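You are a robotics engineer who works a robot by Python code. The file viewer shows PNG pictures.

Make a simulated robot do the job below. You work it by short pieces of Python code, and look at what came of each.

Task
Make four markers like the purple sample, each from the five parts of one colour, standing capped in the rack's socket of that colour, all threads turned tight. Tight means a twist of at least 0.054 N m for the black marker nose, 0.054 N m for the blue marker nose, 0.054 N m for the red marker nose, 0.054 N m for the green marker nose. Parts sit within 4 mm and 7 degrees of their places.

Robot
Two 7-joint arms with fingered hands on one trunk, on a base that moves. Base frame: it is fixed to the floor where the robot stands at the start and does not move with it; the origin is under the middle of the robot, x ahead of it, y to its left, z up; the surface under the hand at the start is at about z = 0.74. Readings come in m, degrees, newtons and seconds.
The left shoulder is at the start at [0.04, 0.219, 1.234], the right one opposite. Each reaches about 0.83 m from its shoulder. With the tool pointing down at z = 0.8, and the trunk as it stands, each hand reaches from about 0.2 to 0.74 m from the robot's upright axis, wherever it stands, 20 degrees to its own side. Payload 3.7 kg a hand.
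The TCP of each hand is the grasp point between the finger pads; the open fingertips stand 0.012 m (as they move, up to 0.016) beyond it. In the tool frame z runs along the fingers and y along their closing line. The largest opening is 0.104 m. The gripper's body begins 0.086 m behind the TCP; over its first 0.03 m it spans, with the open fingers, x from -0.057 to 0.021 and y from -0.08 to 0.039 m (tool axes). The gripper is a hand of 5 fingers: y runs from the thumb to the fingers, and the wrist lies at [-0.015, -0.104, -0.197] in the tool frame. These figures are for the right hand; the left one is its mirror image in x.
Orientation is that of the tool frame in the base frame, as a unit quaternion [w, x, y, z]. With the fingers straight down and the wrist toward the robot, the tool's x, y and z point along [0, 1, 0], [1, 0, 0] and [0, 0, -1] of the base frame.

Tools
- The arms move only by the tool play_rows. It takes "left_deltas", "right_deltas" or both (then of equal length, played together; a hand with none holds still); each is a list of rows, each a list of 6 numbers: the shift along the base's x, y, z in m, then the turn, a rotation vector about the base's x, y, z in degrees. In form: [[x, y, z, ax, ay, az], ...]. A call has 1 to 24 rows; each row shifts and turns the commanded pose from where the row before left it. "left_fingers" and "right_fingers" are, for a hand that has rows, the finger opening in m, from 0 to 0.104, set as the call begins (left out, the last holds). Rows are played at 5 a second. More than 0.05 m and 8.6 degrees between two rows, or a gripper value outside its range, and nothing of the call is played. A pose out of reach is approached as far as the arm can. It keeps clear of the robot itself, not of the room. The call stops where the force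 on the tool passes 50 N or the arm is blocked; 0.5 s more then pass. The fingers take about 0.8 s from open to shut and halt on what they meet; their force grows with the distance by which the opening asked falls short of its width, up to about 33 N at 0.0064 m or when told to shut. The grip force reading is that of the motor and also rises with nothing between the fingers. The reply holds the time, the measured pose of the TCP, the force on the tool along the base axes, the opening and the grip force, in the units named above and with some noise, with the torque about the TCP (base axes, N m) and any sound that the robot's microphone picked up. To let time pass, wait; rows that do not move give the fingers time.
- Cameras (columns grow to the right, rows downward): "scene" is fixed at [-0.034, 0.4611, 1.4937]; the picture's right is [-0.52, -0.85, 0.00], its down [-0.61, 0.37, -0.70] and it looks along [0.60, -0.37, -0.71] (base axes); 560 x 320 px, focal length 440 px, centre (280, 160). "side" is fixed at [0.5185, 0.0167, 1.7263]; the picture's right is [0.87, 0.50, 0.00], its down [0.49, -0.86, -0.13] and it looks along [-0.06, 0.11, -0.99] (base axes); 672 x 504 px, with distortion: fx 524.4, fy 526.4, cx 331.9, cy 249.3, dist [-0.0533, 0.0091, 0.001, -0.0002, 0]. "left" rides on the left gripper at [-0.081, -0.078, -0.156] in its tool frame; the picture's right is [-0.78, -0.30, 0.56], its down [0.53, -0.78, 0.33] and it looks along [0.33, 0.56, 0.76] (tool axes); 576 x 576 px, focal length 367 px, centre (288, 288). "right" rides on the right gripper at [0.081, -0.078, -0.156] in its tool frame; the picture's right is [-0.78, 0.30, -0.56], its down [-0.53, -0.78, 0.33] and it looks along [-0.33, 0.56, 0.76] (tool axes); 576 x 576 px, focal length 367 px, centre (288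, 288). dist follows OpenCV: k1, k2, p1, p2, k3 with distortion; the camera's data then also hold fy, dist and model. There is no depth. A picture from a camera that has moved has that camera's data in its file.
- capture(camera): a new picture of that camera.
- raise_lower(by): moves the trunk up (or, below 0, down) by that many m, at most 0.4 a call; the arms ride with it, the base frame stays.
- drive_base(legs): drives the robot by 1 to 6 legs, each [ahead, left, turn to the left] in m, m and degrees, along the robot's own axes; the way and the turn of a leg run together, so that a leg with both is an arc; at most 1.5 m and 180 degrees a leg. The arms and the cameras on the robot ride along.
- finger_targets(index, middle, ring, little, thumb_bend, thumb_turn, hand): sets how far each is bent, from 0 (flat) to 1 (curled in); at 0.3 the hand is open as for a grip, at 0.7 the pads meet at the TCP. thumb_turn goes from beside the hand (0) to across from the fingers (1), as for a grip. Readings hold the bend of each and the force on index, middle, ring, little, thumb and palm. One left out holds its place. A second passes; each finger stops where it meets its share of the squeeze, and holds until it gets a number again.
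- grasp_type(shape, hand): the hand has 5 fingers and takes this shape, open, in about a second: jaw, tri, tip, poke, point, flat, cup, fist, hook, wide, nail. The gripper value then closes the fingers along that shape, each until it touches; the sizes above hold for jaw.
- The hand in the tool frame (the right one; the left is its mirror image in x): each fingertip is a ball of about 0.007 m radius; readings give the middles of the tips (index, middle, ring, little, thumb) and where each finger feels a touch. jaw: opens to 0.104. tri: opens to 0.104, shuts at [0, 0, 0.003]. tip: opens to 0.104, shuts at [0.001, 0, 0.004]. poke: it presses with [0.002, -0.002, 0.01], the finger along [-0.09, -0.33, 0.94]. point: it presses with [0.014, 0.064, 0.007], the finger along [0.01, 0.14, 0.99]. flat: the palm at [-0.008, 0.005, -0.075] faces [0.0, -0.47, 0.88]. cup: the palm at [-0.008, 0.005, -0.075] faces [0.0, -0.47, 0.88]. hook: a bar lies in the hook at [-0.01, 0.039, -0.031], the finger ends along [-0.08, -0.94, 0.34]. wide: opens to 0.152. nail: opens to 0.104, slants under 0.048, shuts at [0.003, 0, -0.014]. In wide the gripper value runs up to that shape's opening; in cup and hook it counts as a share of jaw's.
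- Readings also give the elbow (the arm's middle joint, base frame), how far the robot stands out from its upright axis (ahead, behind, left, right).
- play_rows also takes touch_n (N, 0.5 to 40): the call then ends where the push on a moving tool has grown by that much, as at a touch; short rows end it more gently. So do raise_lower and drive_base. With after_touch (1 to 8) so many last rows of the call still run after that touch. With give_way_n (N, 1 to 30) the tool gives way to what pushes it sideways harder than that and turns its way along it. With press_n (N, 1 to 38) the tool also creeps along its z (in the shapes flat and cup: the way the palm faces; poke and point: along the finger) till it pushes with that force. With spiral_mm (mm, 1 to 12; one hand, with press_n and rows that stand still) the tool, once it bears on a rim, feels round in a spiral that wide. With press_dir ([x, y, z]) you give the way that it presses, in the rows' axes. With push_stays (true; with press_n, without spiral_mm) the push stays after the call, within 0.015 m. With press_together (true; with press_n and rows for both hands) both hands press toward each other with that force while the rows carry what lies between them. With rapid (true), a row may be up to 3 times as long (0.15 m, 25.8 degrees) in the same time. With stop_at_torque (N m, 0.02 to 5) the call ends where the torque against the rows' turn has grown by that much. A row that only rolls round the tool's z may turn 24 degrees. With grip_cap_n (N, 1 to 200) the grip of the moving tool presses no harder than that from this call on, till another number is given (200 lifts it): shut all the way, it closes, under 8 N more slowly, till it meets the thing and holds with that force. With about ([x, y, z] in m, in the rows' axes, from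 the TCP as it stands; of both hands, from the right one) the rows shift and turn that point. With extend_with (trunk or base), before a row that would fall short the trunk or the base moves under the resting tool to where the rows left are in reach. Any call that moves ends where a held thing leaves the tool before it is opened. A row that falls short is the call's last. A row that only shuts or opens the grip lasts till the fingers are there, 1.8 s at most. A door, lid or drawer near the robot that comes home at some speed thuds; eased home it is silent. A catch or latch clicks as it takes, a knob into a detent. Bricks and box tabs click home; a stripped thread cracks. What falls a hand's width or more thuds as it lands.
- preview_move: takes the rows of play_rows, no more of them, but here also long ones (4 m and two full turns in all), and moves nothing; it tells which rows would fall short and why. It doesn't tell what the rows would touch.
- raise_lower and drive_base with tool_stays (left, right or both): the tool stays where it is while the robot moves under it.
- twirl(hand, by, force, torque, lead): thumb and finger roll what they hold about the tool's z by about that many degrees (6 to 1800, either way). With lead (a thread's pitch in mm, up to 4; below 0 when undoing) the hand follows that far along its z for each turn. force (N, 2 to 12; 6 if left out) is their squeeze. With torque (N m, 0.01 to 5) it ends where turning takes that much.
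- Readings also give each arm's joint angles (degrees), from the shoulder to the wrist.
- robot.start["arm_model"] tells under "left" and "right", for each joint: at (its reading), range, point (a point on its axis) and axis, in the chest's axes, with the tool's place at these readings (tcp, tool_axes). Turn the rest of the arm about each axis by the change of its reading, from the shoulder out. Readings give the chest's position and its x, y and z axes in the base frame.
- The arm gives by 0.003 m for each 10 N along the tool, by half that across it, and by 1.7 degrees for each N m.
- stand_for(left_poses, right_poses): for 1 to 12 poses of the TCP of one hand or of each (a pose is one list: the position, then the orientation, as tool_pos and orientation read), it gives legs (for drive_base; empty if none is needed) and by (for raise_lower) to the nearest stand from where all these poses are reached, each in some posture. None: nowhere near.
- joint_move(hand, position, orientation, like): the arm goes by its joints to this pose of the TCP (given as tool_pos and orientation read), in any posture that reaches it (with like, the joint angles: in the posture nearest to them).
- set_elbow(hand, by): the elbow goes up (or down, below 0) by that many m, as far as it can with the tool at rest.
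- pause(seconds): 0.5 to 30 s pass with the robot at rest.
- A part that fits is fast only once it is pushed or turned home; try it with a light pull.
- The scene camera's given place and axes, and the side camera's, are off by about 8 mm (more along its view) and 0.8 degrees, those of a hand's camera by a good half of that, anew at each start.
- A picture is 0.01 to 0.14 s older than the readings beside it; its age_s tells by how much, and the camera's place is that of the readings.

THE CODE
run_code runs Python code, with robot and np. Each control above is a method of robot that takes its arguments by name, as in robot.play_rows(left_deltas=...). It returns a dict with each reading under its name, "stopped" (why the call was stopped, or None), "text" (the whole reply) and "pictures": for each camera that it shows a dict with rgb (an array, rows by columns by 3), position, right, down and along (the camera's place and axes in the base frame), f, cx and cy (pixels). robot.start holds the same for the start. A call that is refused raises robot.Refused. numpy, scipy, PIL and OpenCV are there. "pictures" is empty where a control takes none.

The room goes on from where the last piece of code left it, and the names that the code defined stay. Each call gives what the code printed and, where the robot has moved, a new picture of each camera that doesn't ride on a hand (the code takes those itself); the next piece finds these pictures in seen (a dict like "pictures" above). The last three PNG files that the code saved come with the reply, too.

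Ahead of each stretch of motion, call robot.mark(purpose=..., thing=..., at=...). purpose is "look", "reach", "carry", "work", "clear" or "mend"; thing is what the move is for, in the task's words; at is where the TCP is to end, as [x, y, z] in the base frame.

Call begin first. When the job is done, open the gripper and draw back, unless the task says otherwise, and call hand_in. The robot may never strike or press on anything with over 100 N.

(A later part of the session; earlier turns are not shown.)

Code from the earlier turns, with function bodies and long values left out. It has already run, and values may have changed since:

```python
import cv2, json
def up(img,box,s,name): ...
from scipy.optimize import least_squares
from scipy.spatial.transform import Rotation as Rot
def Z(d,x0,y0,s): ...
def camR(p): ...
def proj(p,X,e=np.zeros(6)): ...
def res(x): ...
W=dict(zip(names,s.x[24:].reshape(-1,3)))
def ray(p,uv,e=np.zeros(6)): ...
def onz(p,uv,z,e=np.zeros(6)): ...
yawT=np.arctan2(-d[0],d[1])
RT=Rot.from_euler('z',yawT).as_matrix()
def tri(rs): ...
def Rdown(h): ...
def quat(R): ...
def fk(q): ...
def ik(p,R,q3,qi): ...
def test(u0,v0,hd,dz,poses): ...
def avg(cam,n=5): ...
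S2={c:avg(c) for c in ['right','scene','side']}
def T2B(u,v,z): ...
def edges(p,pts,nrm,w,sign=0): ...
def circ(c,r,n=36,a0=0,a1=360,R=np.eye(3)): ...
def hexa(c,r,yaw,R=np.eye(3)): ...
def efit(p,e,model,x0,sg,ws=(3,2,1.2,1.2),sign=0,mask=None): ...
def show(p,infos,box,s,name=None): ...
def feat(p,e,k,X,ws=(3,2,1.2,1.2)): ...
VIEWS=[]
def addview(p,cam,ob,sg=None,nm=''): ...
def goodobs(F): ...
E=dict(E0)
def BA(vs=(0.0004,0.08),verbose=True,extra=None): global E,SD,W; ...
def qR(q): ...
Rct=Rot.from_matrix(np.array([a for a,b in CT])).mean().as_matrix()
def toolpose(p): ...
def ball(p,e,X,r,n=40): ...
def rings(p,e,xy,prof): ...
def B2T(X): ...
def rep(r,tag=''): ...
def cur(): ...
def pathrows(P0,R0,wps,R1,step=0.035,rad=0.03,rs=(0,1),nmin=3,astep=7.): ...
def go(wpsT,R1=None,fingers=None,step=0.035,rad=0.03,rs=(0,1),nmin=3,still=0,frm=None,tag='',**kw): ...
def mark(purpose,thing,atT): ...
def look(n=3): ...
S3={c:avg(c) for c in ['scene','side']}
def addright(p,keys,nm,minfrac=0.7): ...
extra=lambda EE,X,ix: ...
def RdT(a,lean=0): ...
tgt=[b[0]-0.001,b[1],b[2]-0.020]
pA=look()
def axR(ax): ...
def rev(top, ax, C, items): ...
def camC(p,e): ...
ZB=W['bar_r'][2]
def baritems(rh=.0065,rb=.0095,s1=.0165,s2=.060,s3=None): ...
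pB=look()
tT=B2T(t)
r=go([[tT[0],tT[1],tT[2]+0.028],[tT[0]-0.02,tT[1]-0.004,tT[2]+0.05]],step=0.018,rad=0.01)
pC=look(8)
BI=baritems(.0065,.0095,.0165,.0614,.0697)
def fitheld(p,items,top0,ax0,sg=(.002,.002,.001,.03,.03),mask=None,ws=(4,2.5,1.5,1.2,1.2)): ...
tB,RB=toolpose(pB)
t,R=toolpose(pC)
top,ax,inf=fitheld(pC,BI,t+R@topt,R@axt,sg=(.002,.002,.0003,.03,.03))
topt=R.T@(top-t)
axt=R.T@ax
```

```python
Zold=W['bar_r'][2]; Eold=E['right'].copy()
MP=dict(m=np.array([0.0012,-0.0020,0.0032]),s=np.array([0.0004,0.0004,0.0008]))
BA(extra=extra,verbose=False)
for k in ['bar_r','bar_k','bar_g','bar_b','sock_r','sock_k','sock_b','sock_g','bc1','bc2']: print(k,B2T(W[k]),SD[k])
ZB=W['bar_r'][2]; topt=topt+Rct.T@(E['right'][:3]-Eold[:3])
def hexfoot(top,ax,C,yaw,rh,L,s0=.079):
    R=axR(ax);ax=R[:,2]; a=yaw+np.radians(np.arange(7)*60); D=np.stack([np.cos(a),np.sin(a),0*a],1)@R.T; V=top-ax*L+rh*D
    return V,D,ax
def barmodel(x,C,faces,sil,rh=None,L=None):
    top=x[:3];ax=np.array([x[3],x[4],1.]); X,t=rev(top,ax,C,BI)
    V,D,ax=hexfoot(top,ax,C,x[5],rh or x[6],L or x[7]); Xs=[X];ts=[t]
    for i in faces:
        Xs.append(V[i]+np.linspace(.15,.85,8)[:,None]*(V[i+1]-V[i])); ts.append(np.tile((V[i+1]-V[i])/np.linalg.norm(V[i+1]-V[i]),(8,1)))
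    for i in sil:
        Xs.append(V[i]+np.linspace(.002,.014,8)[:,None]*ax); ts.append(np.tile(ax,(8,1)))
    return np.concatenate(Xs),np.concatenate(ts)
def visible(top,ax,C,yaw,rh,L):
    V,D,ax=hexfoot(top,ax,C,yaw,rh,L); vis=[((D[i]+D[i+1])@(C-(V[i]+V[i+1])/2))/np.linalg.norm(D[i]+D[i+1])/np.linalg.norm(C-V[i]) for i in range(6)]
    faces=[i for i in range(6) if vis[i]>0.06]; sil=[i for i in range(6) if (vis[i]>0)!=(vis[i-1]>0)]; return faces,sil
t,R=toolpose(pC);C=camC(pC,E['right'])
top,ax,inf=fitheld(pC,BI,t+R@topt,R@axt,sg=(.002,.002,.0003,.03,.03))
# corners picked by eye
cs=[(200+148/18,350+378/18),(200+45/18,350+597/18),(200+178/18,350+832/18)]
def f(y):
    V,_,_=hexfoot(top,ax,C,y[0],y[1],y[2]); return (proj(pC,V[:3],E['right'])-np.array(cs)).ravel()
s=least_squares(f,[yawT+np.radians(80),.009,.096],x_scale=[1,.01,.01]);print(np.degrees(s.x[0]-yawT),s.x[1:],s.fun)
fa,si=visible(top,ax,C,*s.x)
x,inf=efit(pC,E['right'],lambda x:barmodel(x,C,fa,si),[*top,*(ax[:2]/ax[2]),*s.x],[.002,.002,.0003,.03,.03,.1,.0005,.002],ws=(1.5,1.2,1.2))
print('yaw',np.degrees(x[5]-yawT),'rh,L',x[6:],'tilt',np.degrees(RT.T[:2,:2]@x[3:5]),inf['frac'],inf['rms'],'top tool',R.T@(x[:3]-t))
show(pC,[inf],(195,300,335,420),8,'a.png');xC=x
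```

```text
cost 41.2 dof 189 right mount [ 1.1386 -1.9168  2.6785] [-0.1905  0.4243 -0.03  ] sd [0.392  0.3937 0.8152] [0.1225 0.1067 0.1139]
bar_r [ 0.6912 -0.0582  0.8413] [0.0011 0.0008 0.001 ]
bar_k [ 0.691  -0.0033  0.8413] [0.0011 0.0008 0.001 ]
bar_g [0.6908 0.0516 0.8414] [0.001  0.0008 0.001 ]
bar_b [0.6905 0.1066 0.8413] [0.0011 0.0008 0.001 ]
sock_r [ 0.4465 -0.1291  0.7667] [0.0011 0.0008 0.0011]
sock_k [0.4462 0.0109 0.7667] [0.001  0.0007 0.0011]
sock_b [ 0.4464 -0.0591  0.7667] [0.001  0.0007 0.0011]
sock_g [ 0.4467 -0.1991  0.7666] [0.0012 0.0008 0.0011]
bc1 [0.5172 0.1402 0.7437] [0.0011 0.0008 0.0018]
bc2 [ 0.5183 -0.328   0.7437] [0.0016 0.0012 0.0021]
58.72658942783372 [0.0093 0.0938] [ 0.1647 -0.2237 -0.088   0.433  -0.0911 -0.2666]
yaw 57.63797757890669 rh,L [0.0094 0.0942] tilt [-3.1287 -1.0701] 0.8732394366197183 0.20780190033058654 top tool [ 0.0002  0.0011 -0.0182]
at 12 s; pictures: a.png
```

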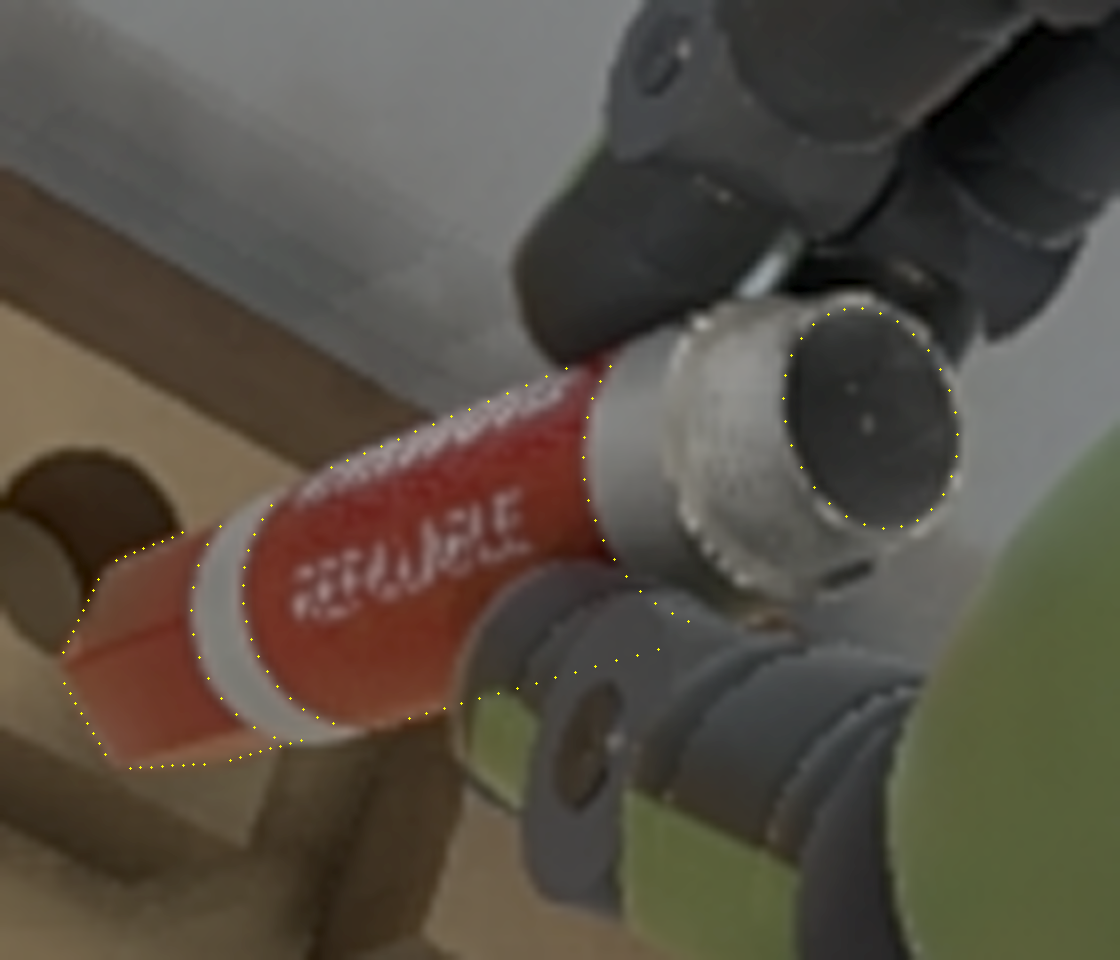

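```python
LB=0.0942;RH=0.0093
def place_pose(p,pt,ax,targetT,dyaw=0):
    t,R=toolpose(p); R1=Rot.from_euler('z',dyaw,degrees=True).as_matrix()@axR(ax).T@R
    return B2T(RT@np.array(targetT)-R1@(R.T@(pt-t))),R1
def wrap60(a): return (a+30)%60-30
x=xC;ax=np.array([x[3],x[4],1.]);ax/=np.linalg.norm(ax);bot=x[:3]-ax*LB
sk=B2T(W['sock_r'])
P1,R1=place_pose(pC,bot,ax,sk+[0,0,0.006],-wrap60(np.degrees(x[5]-yawT)))
HB=dict(top=R.T@(x[:3]-t),ax=R.T@ax,yd=R.T@axR(ax)@np.array([np.cos(x[5]),np.sin(x[5]),0]))
print(P1)
mark('carry','red marker barrel',P1-[0,0,0.026])
r=go([[P1[0]+0.03,P1[1]+0.008,P1[2]+0.022],P1],R1,rad=0.04,step=0.03)
print(r['right_joint angles'])
pD=look(8)
def fitbar(p,HB):
    t,R=toolpose(p);C=camC(p,E['right'])
    top,ax,inf=fitheld(p,BI,t+R@HB['top'],R@HB['ax'],sg=(.002,.002,.0002,.03,.03))
    d=axR(ax).T@R@HB['yd'];yaw=np.arctan2(d[1],d[0]); fa,si=visible(top,ax,C,yaw,RH,LB)
    x,inf=efit(p,E['right'],lambda x:barmodel(x,C,fa,si,RH,LB),[*top,*(ax[:2]/ax[2]),yaw],[.002,.002,.0002,.03,.03,.15],ws=(2,1.5,1.2,1.2))
    ax=np.array([x[3],x[4],1.]);ax/=np.linalg.norm(ax)
    HB.update(top=R.T@(x[:3]-t),ax=R.T@ax,yd=R.T@axR(ax)@np.array([np.cos(x[5]),np.sin(x[5]),0]))
    print('bar: yaw %.1f'%wrap60(np.degrees(x[5]-yawT)),'tilt',np.degrees(B2T(ax)[:2]).round(2),'bot',B2T(x[:3]-ax*LB),'top tool',HB['top'],round(inf['frac'],2),round(inf['rms'],2))
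    return x[:3]-ax*LB,ax,wrap60(np.degrees(x[5]-yawT)),inf
bot,ax,yw,inf=fitbar(pD,HB)
Fs={k:feat(pD,E['right'],k,W[k]) for k in ['sock_k','sock_b','sock_r']}
for k,f in Fs.items(): print(k,B2T([*f['x'][:2],W[k][2]])-B2T(W[k]),f['x'][2],np.degrees(f['x'][3]-yawT),f['frac'],f['rms'])
show(pD,[inf]+list(Fs.values()),(0,150,380,480),3.5,'a.png');show(pD,[inf,Fs['sock_r']],(170,340,270,440),11,'b.png');
```

```text
[ 0.4461 -0.1297  0.8487]
 t 15.4 stop None | T [ 0.4483 -0.1293  0.8507] hd 2.1 tilt [ 1.97 -0.99] | F [-0.3  0.2 -0.7] M [-0.01 -0.01  0.01] | w 0.0103 g 14.0 [5.9, 8.8, 0.0, 0.1, 13.2, 0.1] | elb [ 0.114 -0.333  1.011]
    right_touch : [[0.006, 0.0076, 0.0025], [-0.006, 0.008, 0.0039], None, None, [-0.0002, -0.0084, 0.0034]]
    right joints allow a turn about the tool's z of : [90.0, -230.0]
[3.6, 46.6, -26.5, 124.1, 16.6, -70.6, 43.1]
bar: yaw 0.4 tilt [0.08 0.39] bot [ 0.4496 -0.1296  0.7723] top tool [-0.0007  0.0019 -0.0167] 0.8 0.22
sock_k [0.0007 0.     0.    ] 0.009524981234103355 -0.4758507197947472 0.4166666666666667 0.13888245782417602
sock_b [ 0.0006 -0.0001  0.    ] 0.009468348779278182 0.5763599047883129 1.0 0.13008776803817765
sock_r [ 0.0008 -0.0003  0.    ] 0.009484841326069192 -0.6654411439383405 0.6666666666666666 0.1988952983456348
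at 15 s; pictures: scene, side, a.png, b.png
```

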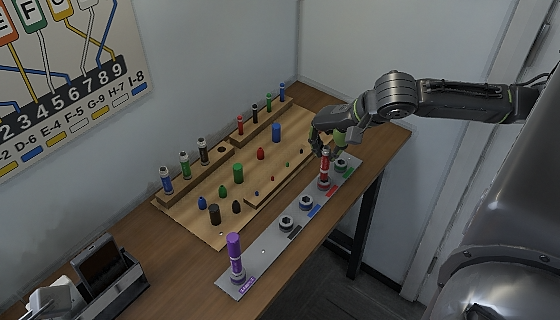

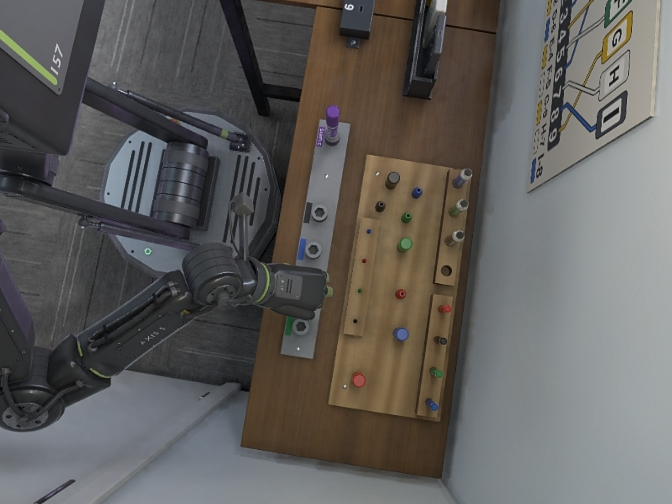

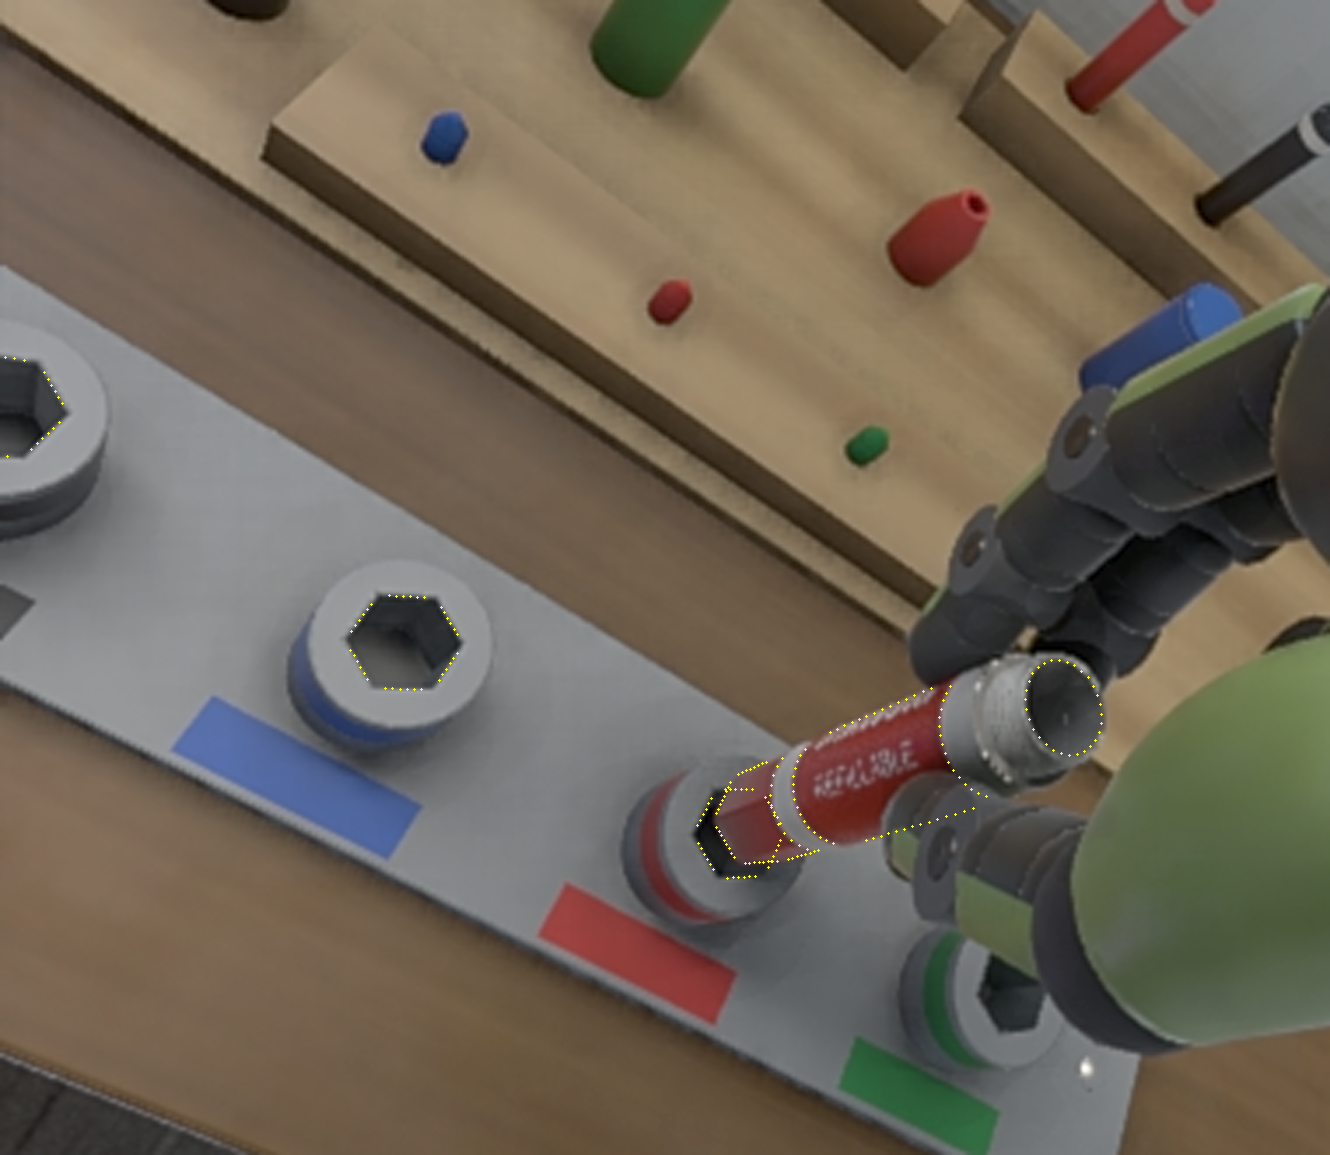

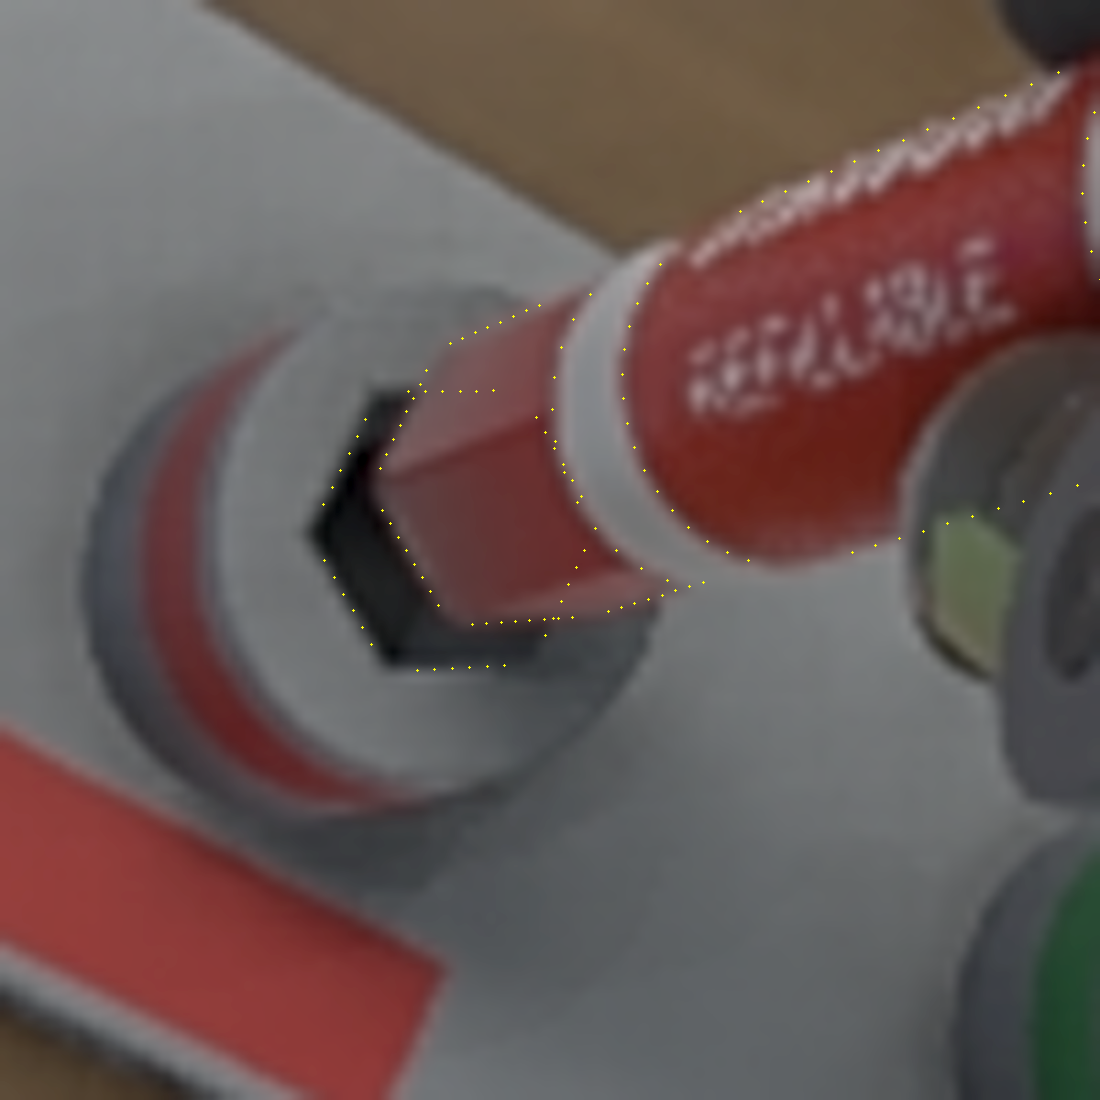

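```python
def shift(dT,n=2,rot=(0,0,0),still=0,tag='',**kw):
    row=list(RT@np.array(dT,float)/n)+list(RT@np.array(rot,float)/n)
    return rep(robot.play_rows(right_deltas=[[float(a) for a in row]]*n+[[0]*6]*still,**kw),tag)
def fitbar(p,HB):
    t,R=toolpose(p);C=camC(p,E['right']); zt=HB['top'][2]
    def full(y,yaw=0): 
        return np.array([*(t+R@np.array([y[0],y[1],zt])),y[2],y[3],y[4] if len(y)>4 else yaw])
    a0=R@HB['ax']
    def m1(y): x=full(y); return rev(x[:3],np.array([x[3],x[4],1.]),C,BI)
    y,inf=efit(p,E['right'],m1,[*HB['top'][:2],*(a0[:2]/a0[2])],[.002,.002,.03,.03],ws=(4,2.5,1.5,1.2))
    x=full(y);top=x[:3];ax=np.array([x[3],x[4],1.])
    d=axR(ax).T@R@HB['yd'];yaw=np.arctan2(d[1],d[0]); fa,si=visible(top,ax,C,yaw,RH,LB)
    y,inf=efit(p,E['right'],lambda y:barmodel(full(y),C,fa,si,RH,LB),[*y,yaw],[.002,.002,.03,.03,.15],ws=(2,1.5,1.2,1.2))
    x=full(y);ax=np.array([x[3],x[4],1.]);ax/=np.linalg.norm(ax)
    HB.update(top=R.T@(x[:3]-t),ax=R.T@ax,yd=R.T@axR(ax)@np.array([np.cos(x[5]),np.sin(x[5]),0]))
    print('bar: yaw %.1f'%wrap60(np.degrees(x[5]-yawT)),'tilt',np.degrees(B2T(ax)[:2]).round(2),'bot',B2T(x[:3]-ax*LB),'top tool',HB['top'],round(inf['frac'],2),round(inf['rms'],2))
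    return x[:3]-ax*LB,ax,wrap60(np.degrees(x[5]-yawT)),inf
tA,RA=toolpose(pA);print(RA.T@(W['bar_r']-tA))
HB['top'][2]=-0.0172
bot,ax,yw,inf=fitbar(pD,HB)
def fitsock(p,k,faces=None):
    X=W[k];C=camC(p,E['right'])
    def m(x):
        c=np.array([x[0],x[1],X[2]]);A,t=hexa(c,.0095,yawT)
        if faces=='near':
            d=(C-X)[:2];d/=np.linalg.norm(d);mid=(hexa(X,.0095,yawT)[0].reshape(6,6,3).mean(1)-X)[:,:2];keep=np.repeat(mid@d/np.linalg.norm(mid,axis=1)>-0.1,6);A,t=A[keep],t[keep]
        return A,t
    x,inf=efit(p,E['right'],m,X[:2],[.002,.002],ws=(2.5,1.5,1.2),sign=1); c=np.array([*x,X[2]]);print(k,B2T(c)-B2T(X),round(inf['frac'],2));return c,inf
sc,inf2=fitsock(pD,'sock_r','near')
d=B2T(sc-bot);d[2]+=0.0012;print(d)
r=shift(d,2)
pE=look(6);bot,ax,yw,inf=fitbar(pE,HB);sc,inf2=fitsock(pE,'sock_r','near');sb,_=fitsock(pE,'sock_b');print(B2T(sc-bot),B2T(sb-W['sock_b']+W['sock_r']-bot))
show(pE,[inf,inf2],(180,350,260,430),13,'a.png');show(pE,[],(180,350,260,430),13,'b.png');
```

```text
[-0.001   0.0043 -0.0169]
bar: yaw 0.8 tilt [-0.02  0.46] bot [ 0.4494 -0.1295  0.7728] top tool [-0.0004  0.0017 -0.0172] 0.8 0.22
sock_r [ 0.0008 -0.0004  0.    ] 1.0
[-0.002   0.     -0.0049]
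 t 16.2 stop None | T [ 0.4454 -0.128   0.8441] hd 1.9 tilt [ 2.06 -0.92] | F [-0.2  0.2 -0.6] M [-0.02  0.02  0.01] | w 0.0103 g 13.9 [5.9, 8.7, 0.1, 0.1, 13.3, 0.1] | elb [ 0.111 -0.33   1.01 ]
    right_touch : [[0.0063, 0.0083, 0.0022], [-0.0062, 0.0081, 0.0037], None, None, [0.0002, -0.0083, 0.0042]]
    right joints allow a turn about the tool's z of : [90.0, -230.0]
bar: yaw -3.5 tilt [-0.06  0.3 ] bot [ 0.4458 -0.1307  0.7682] top tool [-0.0005  0.0016 -0.0172] 0.76 0.24
sock_r [ 0.0002 -0.0017  0.    ] 0.83
sock_b [-0.     -0.0017  0.    ] 0.97
[ 0.0009 -0.     -0.0015] [ 0.0007 -0.0001 -0.0015]
at 16 s; pictures: scene, side, a.png, b.png
```

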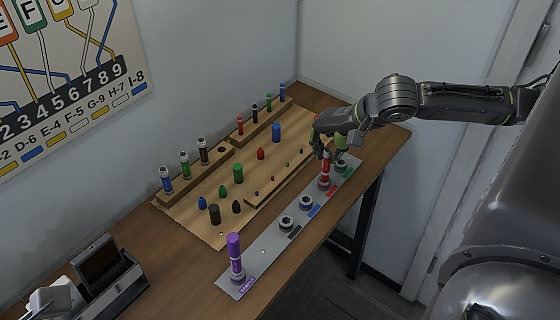

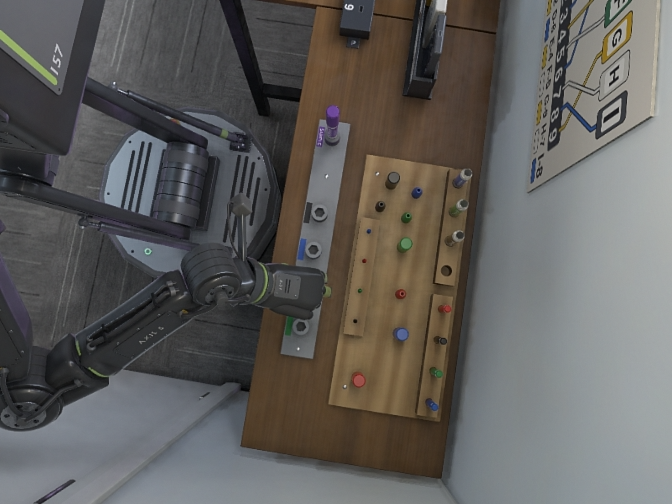

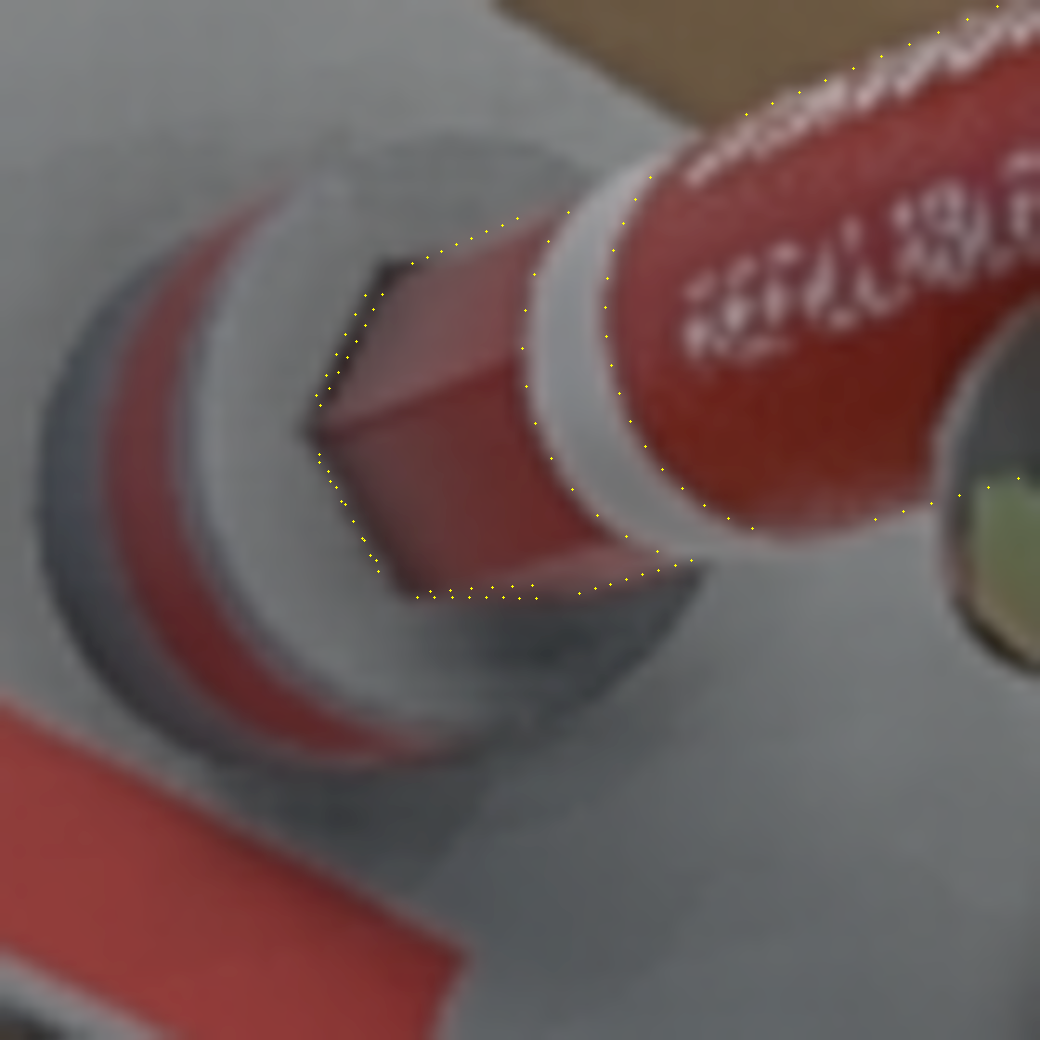

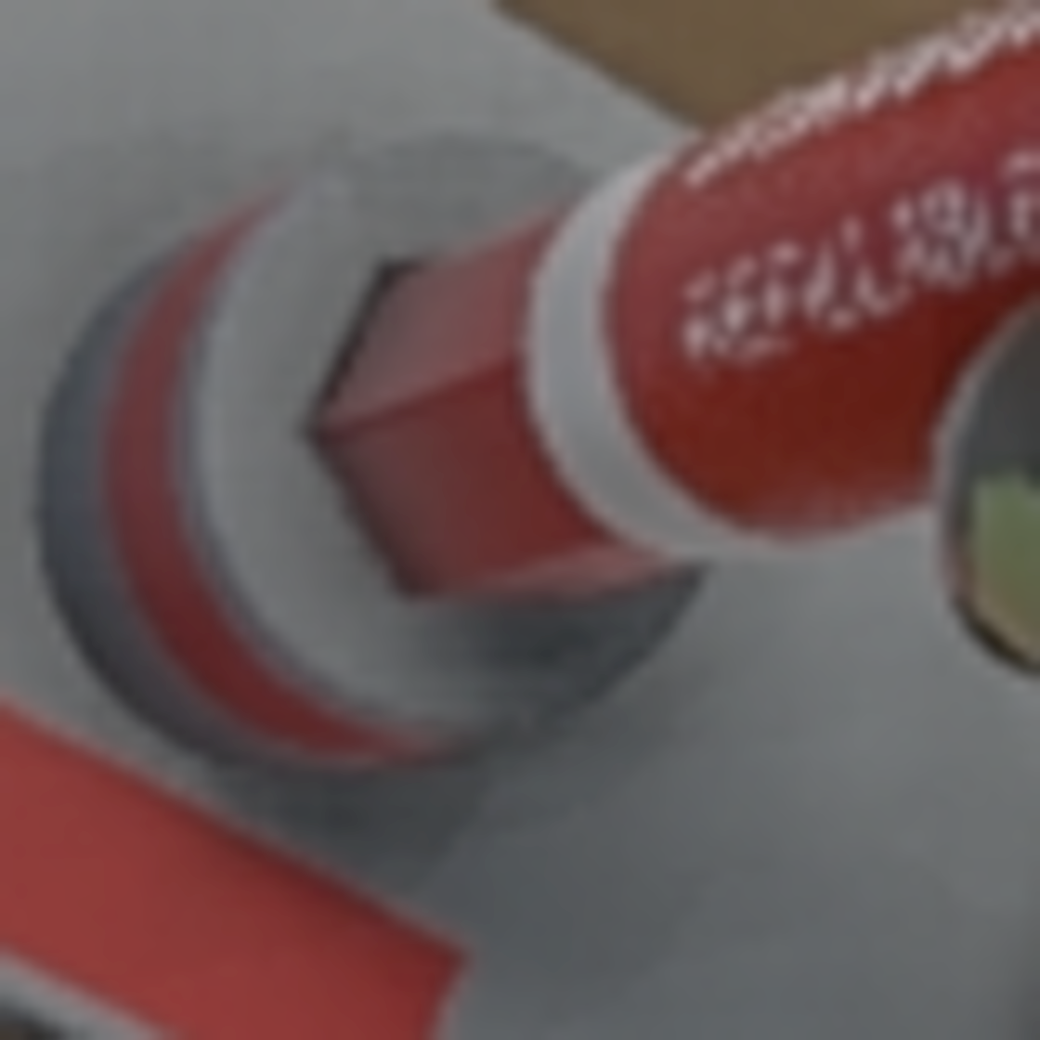

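```python
def rowsT(L): return [[float(a) for a in list(RT@np.array(l[:3],float))+list(RT@np.array((list(l[3:])+[0,0,0])[:3],float))] for l in L]
def play(L,tag='',**kw): return rep(robot.play_rows(right_deltas=rowsT(L),**kw),tag)
r=play([[0.0007,0.0001,0]]+[[0,0,-0.0015]]*3+[[0,0,-0.003]]*7,touch_n=3)
pF=look(6);bot,ax,yw,inf=fitbar(pF,HB);sb,_=fitsock(pF,'sock_b');print(B2T(sb-W['sock_b']+W['sock_r']-bot))
show(pF,[],(170,300,340,440),7,'a.png');
```

```text
t 19.1 stop stopped in row 11 (right hand): the force on the tool changed by as much as was asked; the commanded pose now lies on the row's line, as far along as the tool got | T [ 0.4463 -0.1292  0.8237] hd 1.9 tilt [ 2.03 -1.09] | F [-0.3 -0.1  0.9] M [ 0.02  0.05 -0.01] | w 0.0099 g 14.2 [5.8, 11.6, 0.0, 0.0, 14.3, 0.0] | elb [ 0.101 -0.325  1.006]
    right_touch : [[0.0062, 0.0085, 0.0032], [-0.0051, 0.0086, 0.0047], None, None, [0.0015, -0.0084, 0.003]]
    right joints allow a turn about the tool's z of : [100.0, -230.0]
    stopped in row 11 (right hand) : the force on the tool changed by as much as was asked; the commanded pose now lies on the row's line, as far along as the tool got
bar: yaw 13.2 tilt [0.33 0.38] bot [ 0.4469 -0.1295  0.7474] top tool [ 0.0002  0.0015 -0.0172] 0.61 0.23
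sock_b [ 0.0009 -0.0006  0.    ] 1.0
[ 0.0005 -0.0002  0.0193]
at 19 s; pictures: scene, side, a.png
```

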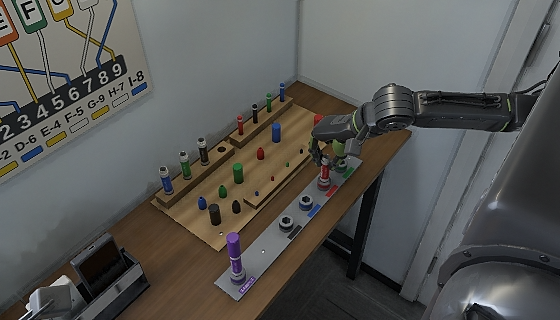

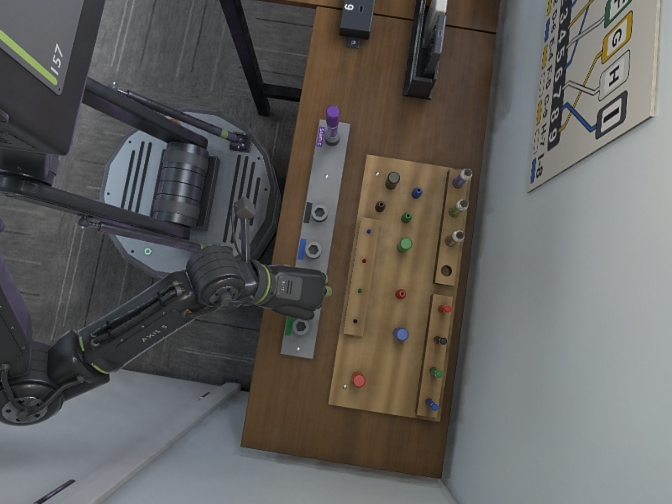

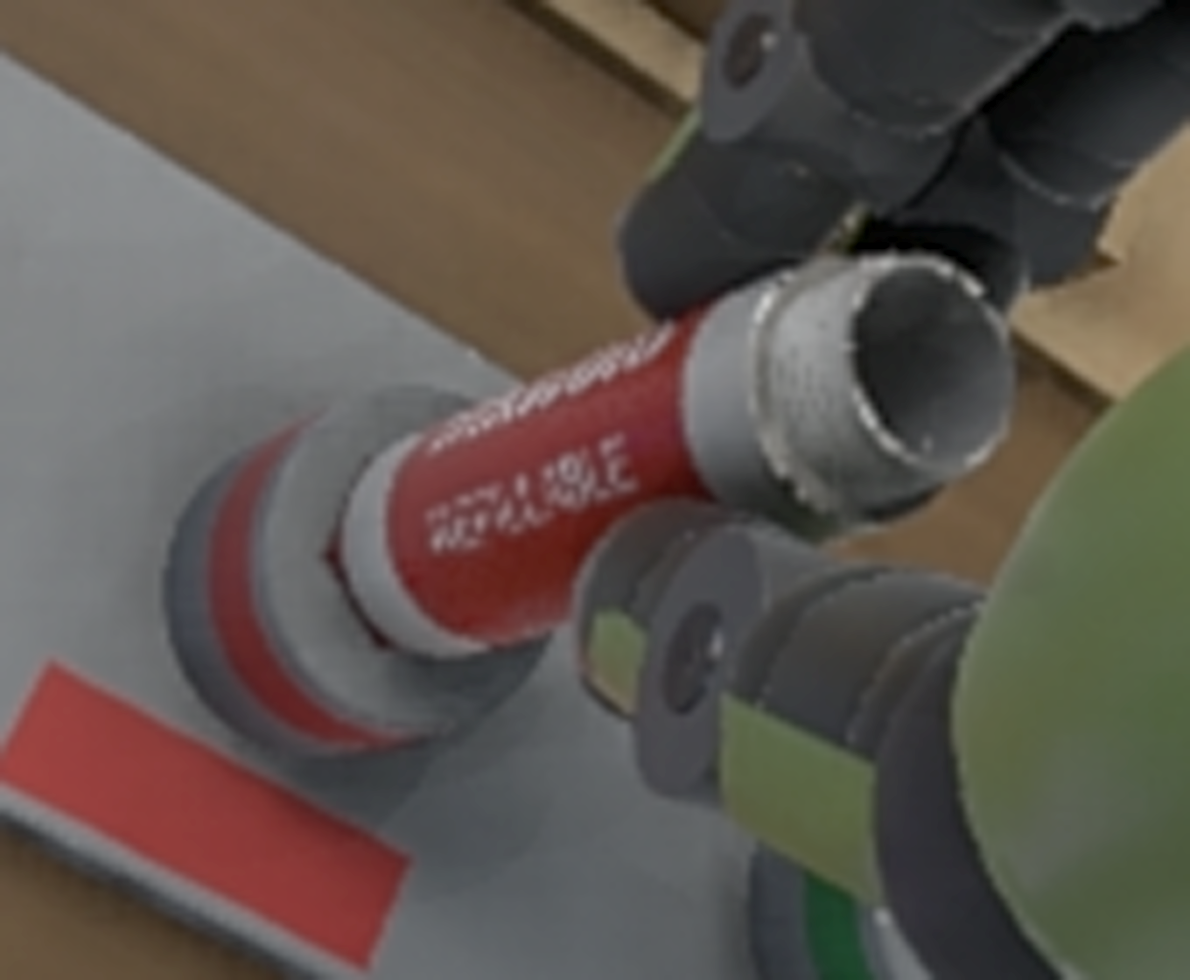

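```python
for p,nm in [(pD,'D'),(pE,'E'),(pF,'F')]:
    addright(p,['sock_k','sock_b','sock_g','nose_r','nose_g','nose_k','nose_b','cap_g','cap_k','bar_k','bar_g','bar_b'],nm,minfrac=0.85)
for p,nm in [(pA,'A'),(pC,'C')]:
    addright(p,['nose_r','nose_g','cap_g','cap_b','bar_k','bar_g'],nm,minfrac=0.85)
BA(vs=(0.0006,0.12),extra=extra)
for k in ['bar_r','bar_k','sock_r','sock_k','nose_r','cap_g','bc1','bc2','rc1','rc2','rc3','rc4']: print(k,B2T(W[k]),SD[k])
up(pF['rgb'],(0,0,576,576),2,'a.png')
p=S2['scene'];e=E['scene']
show(p,rings(p,e,RT@np.array([.4461,.1609,0]),[(.0095,.8413-.0614),(.0095,.8413-.0697),(.0155,.7667),(.011,.879),(.011,.831)]),(215,225,260,290),18,'b.png');print(B2T(W['sample']))
```

```text
sock_b [ 0.76 -0.73] [0.0095 0.3795] 1.0 0.13
sock_g [ 0.33 -0.87] [0.0092 0.3671] 0.67 0.13
nose_r [ 0.37 -0.36] [0.0025] 1.0 0.14
nose_g [ 0.62 -0.4 ] [0.0027] 1.0 0.09
nose_k [ 0.82 -0.4 ] [0.0028] 1.0 0.14
nose_b [ 0.64 -0.51] [0.0028] 1.0 0.11
cap_g [ 0.91 -1.01] [0.0115] 0.75 0.19
cap_k [-1.27 -0.66] [0.0118] 0.44 0.19
bar_k [ 0.47 -0.35] [0.0062] 1.0 0.17
sock_b [2.61 1.56] [0.0095 0.3807] 0.97 0.14
sock_g [2.24 0.7 ] [0.0095 0.3779] 0.44 0.16
nose_r [1.41 1.15] [0.0027] 1.0 0.12
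nose_g [1.82 1.45] [0.0027] 1.0 0.1
nose_k [1.16 0.42] [0.0034] 0.72 0.23
nose_b [1.69 1.28] [0.0028] 1.0 0.12
cap_g [2.3  0.88] [0.0115] 0.78 0.12
cap_k [1.56 1.06] [0.011] 0.92 0.21
bar_k [1.68 1.35] [0.0062] 1.0 0.18
sock_b [ 1.81 -0.69] [0.0095 0.3728] 1.0 0.11
sock_g [-2.36 -0.48] [0.0102 0.4708] 0.22 0.09
nose_r [ 1.1  -0.41] [0.0026] 1.0 0.16
nose_g [ 1.5  -0.94] [0.0028] 1.0 0.09
nose_k [ 1.62 -1.11] [0.0028] 0.92 0.07
nose_b [ 1.48 -1.4 ] [0.0028] 0.94 0.18
cap_g [ 2.05 -1.25] [0.0115] 0.83 0.21
nose_r [ 0.73 -0.42] [0.0028] 0.97 0.2
cap_g [ 2.31 -0.79] [0.011] 0.94 0.23
bar_k [1.63 0.89] [0.0065] 1.0 0.09
bar_g [2.74 1.45] [0.0066] 1.0 0.11
nose_r [-0.25  0.36] [0.0027] 1.0 0.19
cap_g [0.87 0.34] [0.011] 0.94 0.23
cap_b [-0.52  0.31] [0.0108] 0.92 0.16
bar_k [0.7  1.54] [0.0064] 1.0 0.07
bar_g [1.52 1.88] [0.0065] 1.0 0.09
cost 47.9 dof 241 right mount [ 1.1666 -1.9692  2.7801] [-0.2545  0.4657 -0.1381] sd [0.3912 0.3908 0.7943] [0.0968 0.0905 0.1008]
side [ 0.08 -0.02  0.05] [-0.017  0.005 -0.024] rms 0.18
scene [ 0.06  0.04 -0.03] [-0.006 -0.014 -0.023] rms 0.17
left [-0.11 -0.06  0.14] [ 0.029 -0.018  0.035] rms 0.16
S0 [ 0.08 -0.32  0.24] [0.056 0.081 0.133] rms 0.14
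S1 [ 0.05  0.09 -0.21] [-0.    -0.079 -0.027] rms 0.15
S2 [0.54 0.15 0.09] [0.054 0.041 0.02 ] rms 0.17
S3 [0.17 0.37 0.69] [-0.068  0.041 -0.017] rms 0.04
D [ 0.4   0.53 -0.13] [-0.045 -0.042 -0.001] rms 0.03
E [-0.95 -0.51  0.06] [0.006 0.007 0.06 ] rms 0.09
F [-0.49  0.23  0.12] [-0.114  0.018 -0.074] rms 0.05
A [-0.13 -0.01 -0.34] [ 0.021 -0.036 -0.022] rms 0.07
C [ 0.13 -0.57 -0.74] [ 0.042  0.028 -0.083] rms 0.04
bar_r [ 0.6915 -0.0592  0.8408] [0.0009 0.0007 0.0009]
bar_k [ 0.6912 -0.0042  0.8408] [0.0009 0.0006 0.0009]
sock_r [ 0.4465 -0.1302  0.7666] [0.0008 0.0006 0.0009]
sock_k [0.4461 0.0099 0.7666] [0.0008 0.0006 0.0009]
nose_r [ 0.6172 -0.1137  0.7747] [0.0009 0.0006 0.0009]
cap_g [ 0.6089 -0.0256  0.7916] [0.0008 0.0006 0.0009]
bc1 [0.517  0.1392 0.7432] [0.001  0.0007 0.0017]
bc2 [ 0.5184 -0.3294  0.7436] [0.0012 0.001  0.002 ]
rc1 [0.4162 0.1948 0.7436] [0.0011 0.0009 0.0018]
rc2 [0.4751 0.1947 0.7435] [0.001  0.0008 0.0017]
rc3 [ 0.4178 -0.2553  0.7421] [0.001  0.0009 0.0019]
rc4 [ 0.477  -0.2548  0.7432] [0.0011 0.0008 0.0018]
[0.4459 0.16   0.879 ]
at 19 s; pictures: a.png, b.png
```

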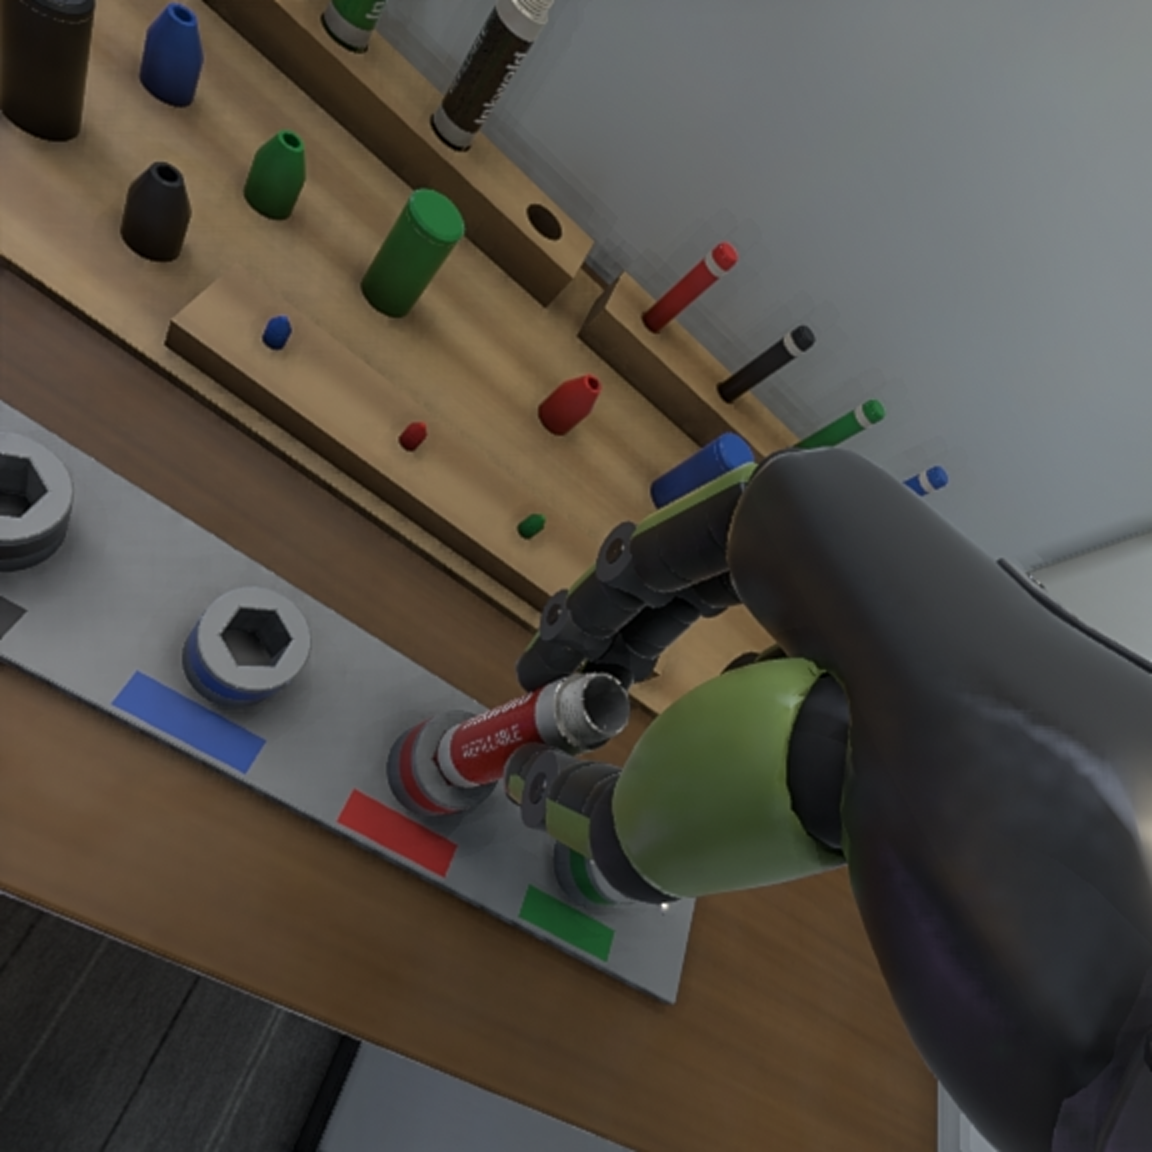

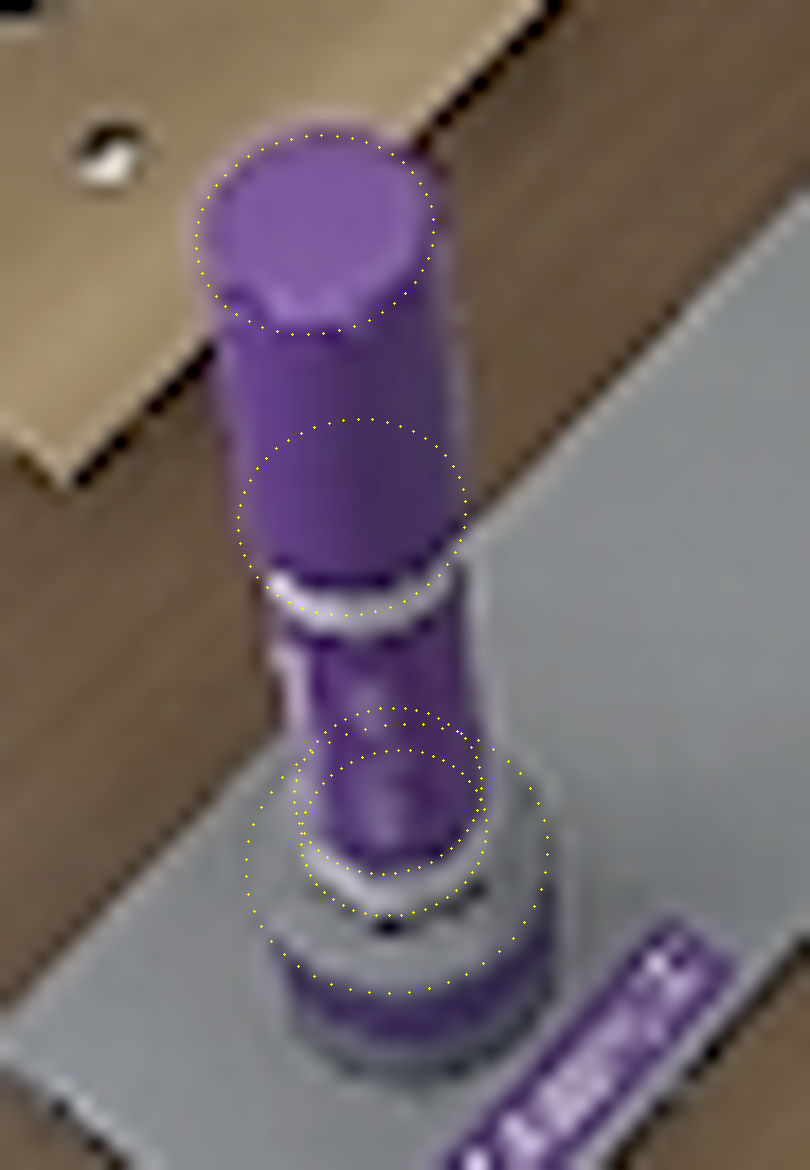

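```python
def handmask(u):
    x,y=u[:,0],u[:,1]; poly=np.array([[245,330],[255,295],[315,240],[390,215],[576,215],[576,576],[470,576],[425,455],[330,460],[245,425]],np.float32)
    return np.array([cv2.pointPolygonTest(poly,(float(a),float(b)),False)<0 for a,b in zip(x,y)])
def meas(p,e,X,t,w,sign=0,mask=None):
    u=proj(p,X,e); d=proj(p,X+t*1e-4,e)-u; d/=np.linalg.norm(d,axis=1)[:,None]; n=np.stack([-d[:,1],d[:,0]],1)
    o,g=edges(p,u,n,w,sign)
    g=g*(((X-p['position'])@p['along'])>0.02)
    if mask is not None: g=g*mask(u)
    return u+o[:,None]*n,n,np.sqrt(np.clip(g/25,0,1))
def mfit(vs,model,x0,sg,ws=(2.5,1.5,1.2,1.2),mask=handmask):
    x0=np.array(x0,float);sg=np.array(sg,float);x=x0.copy()
    for w in ws:
        M=[meas(p,e,*model(x,camC(p,e)),w,0,mask if p['rgb'].shape[0]==576 else None) for p,e in vs]; Cs=[camC(p,e) for p,e in vs]
        f=lambda y:np.concatenate([((proj(p,model(x0+y*sg,C)[0],e)-m[0])*m[1]).sum(1)*m[2]/0.3 for (p,e),m,C in zip(vs,M,Cs)]+[y*0.7])
        s=least_squares(f,(x-x0)/sg,loss='soft_l1' if w>1.5 else 'cauchy');x=x0+s.x*sg
    wt=np.concatenate([m[2] for m in M]);rr=s.fun[:len(wt)][wt>0.3]*0.3/wt[wt>0.3]
    return x,dict(n=len(rr),frac=(abs(rr)<0.6).mean(),med=np.median(abs(rr)))
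VW={v['nm']:(v['p'],E[v['cam']]+v['d']) for v in VIEWS}
def seg(A,B,n,a=.1,b=.9):
    A=RT@np.array(A,float);B=RT@np.array(B,float); return A+np.linspace(a,b,n)[:,None]*(B-A),np.tile((B-A)/np.linalg.norm(B-A),(n,1))
def cat(L): return np.concatenate([a for a,b in L]),np.concatenate([b for a,b in L])
def rect(u0,u1,v0,v1,z): return cat([seg([u0,v0,z],[u0,v1,z],8),seg([u1,v0,z],[u1,v1,z],8),seg([u0,v0,z],[u1,v0,z],6,.2,.8),seg([u0,v1,z],[u1,v1,z],6,.2,.8)])
print([B2T(onz(pF,uv,0.7435,VW['F'][1])) for uv in [(68,336),(55.5,353),(123.5,386),(132.5,370.5)]])
print([B2T(onz(pF,uv,0.7555,VW['F'][1])) for uv in [(85,160),(110,140),(200,247)]],B2T(onz(pF,(82.5,172),0.7435,VW['F'][1])))
```

```text
[array([ 0.4289, -0.0403,  0.7435]), array([ 0.418 , -0.0407,  0.7435]), array([ 0.4194, -0.0805,  0.7435]), array([ 0.4293, -0.0802,  0.7435])]
[array([0.525 , 0.0162, 0.7555]), array([0.551 , 0.0155, 0.7555]), array([ 0.5228, -0.0728,  0.7555])] [0.5247 0.0154 0.7435]
at 19 s; pictures: none, as the robot has not moved
```

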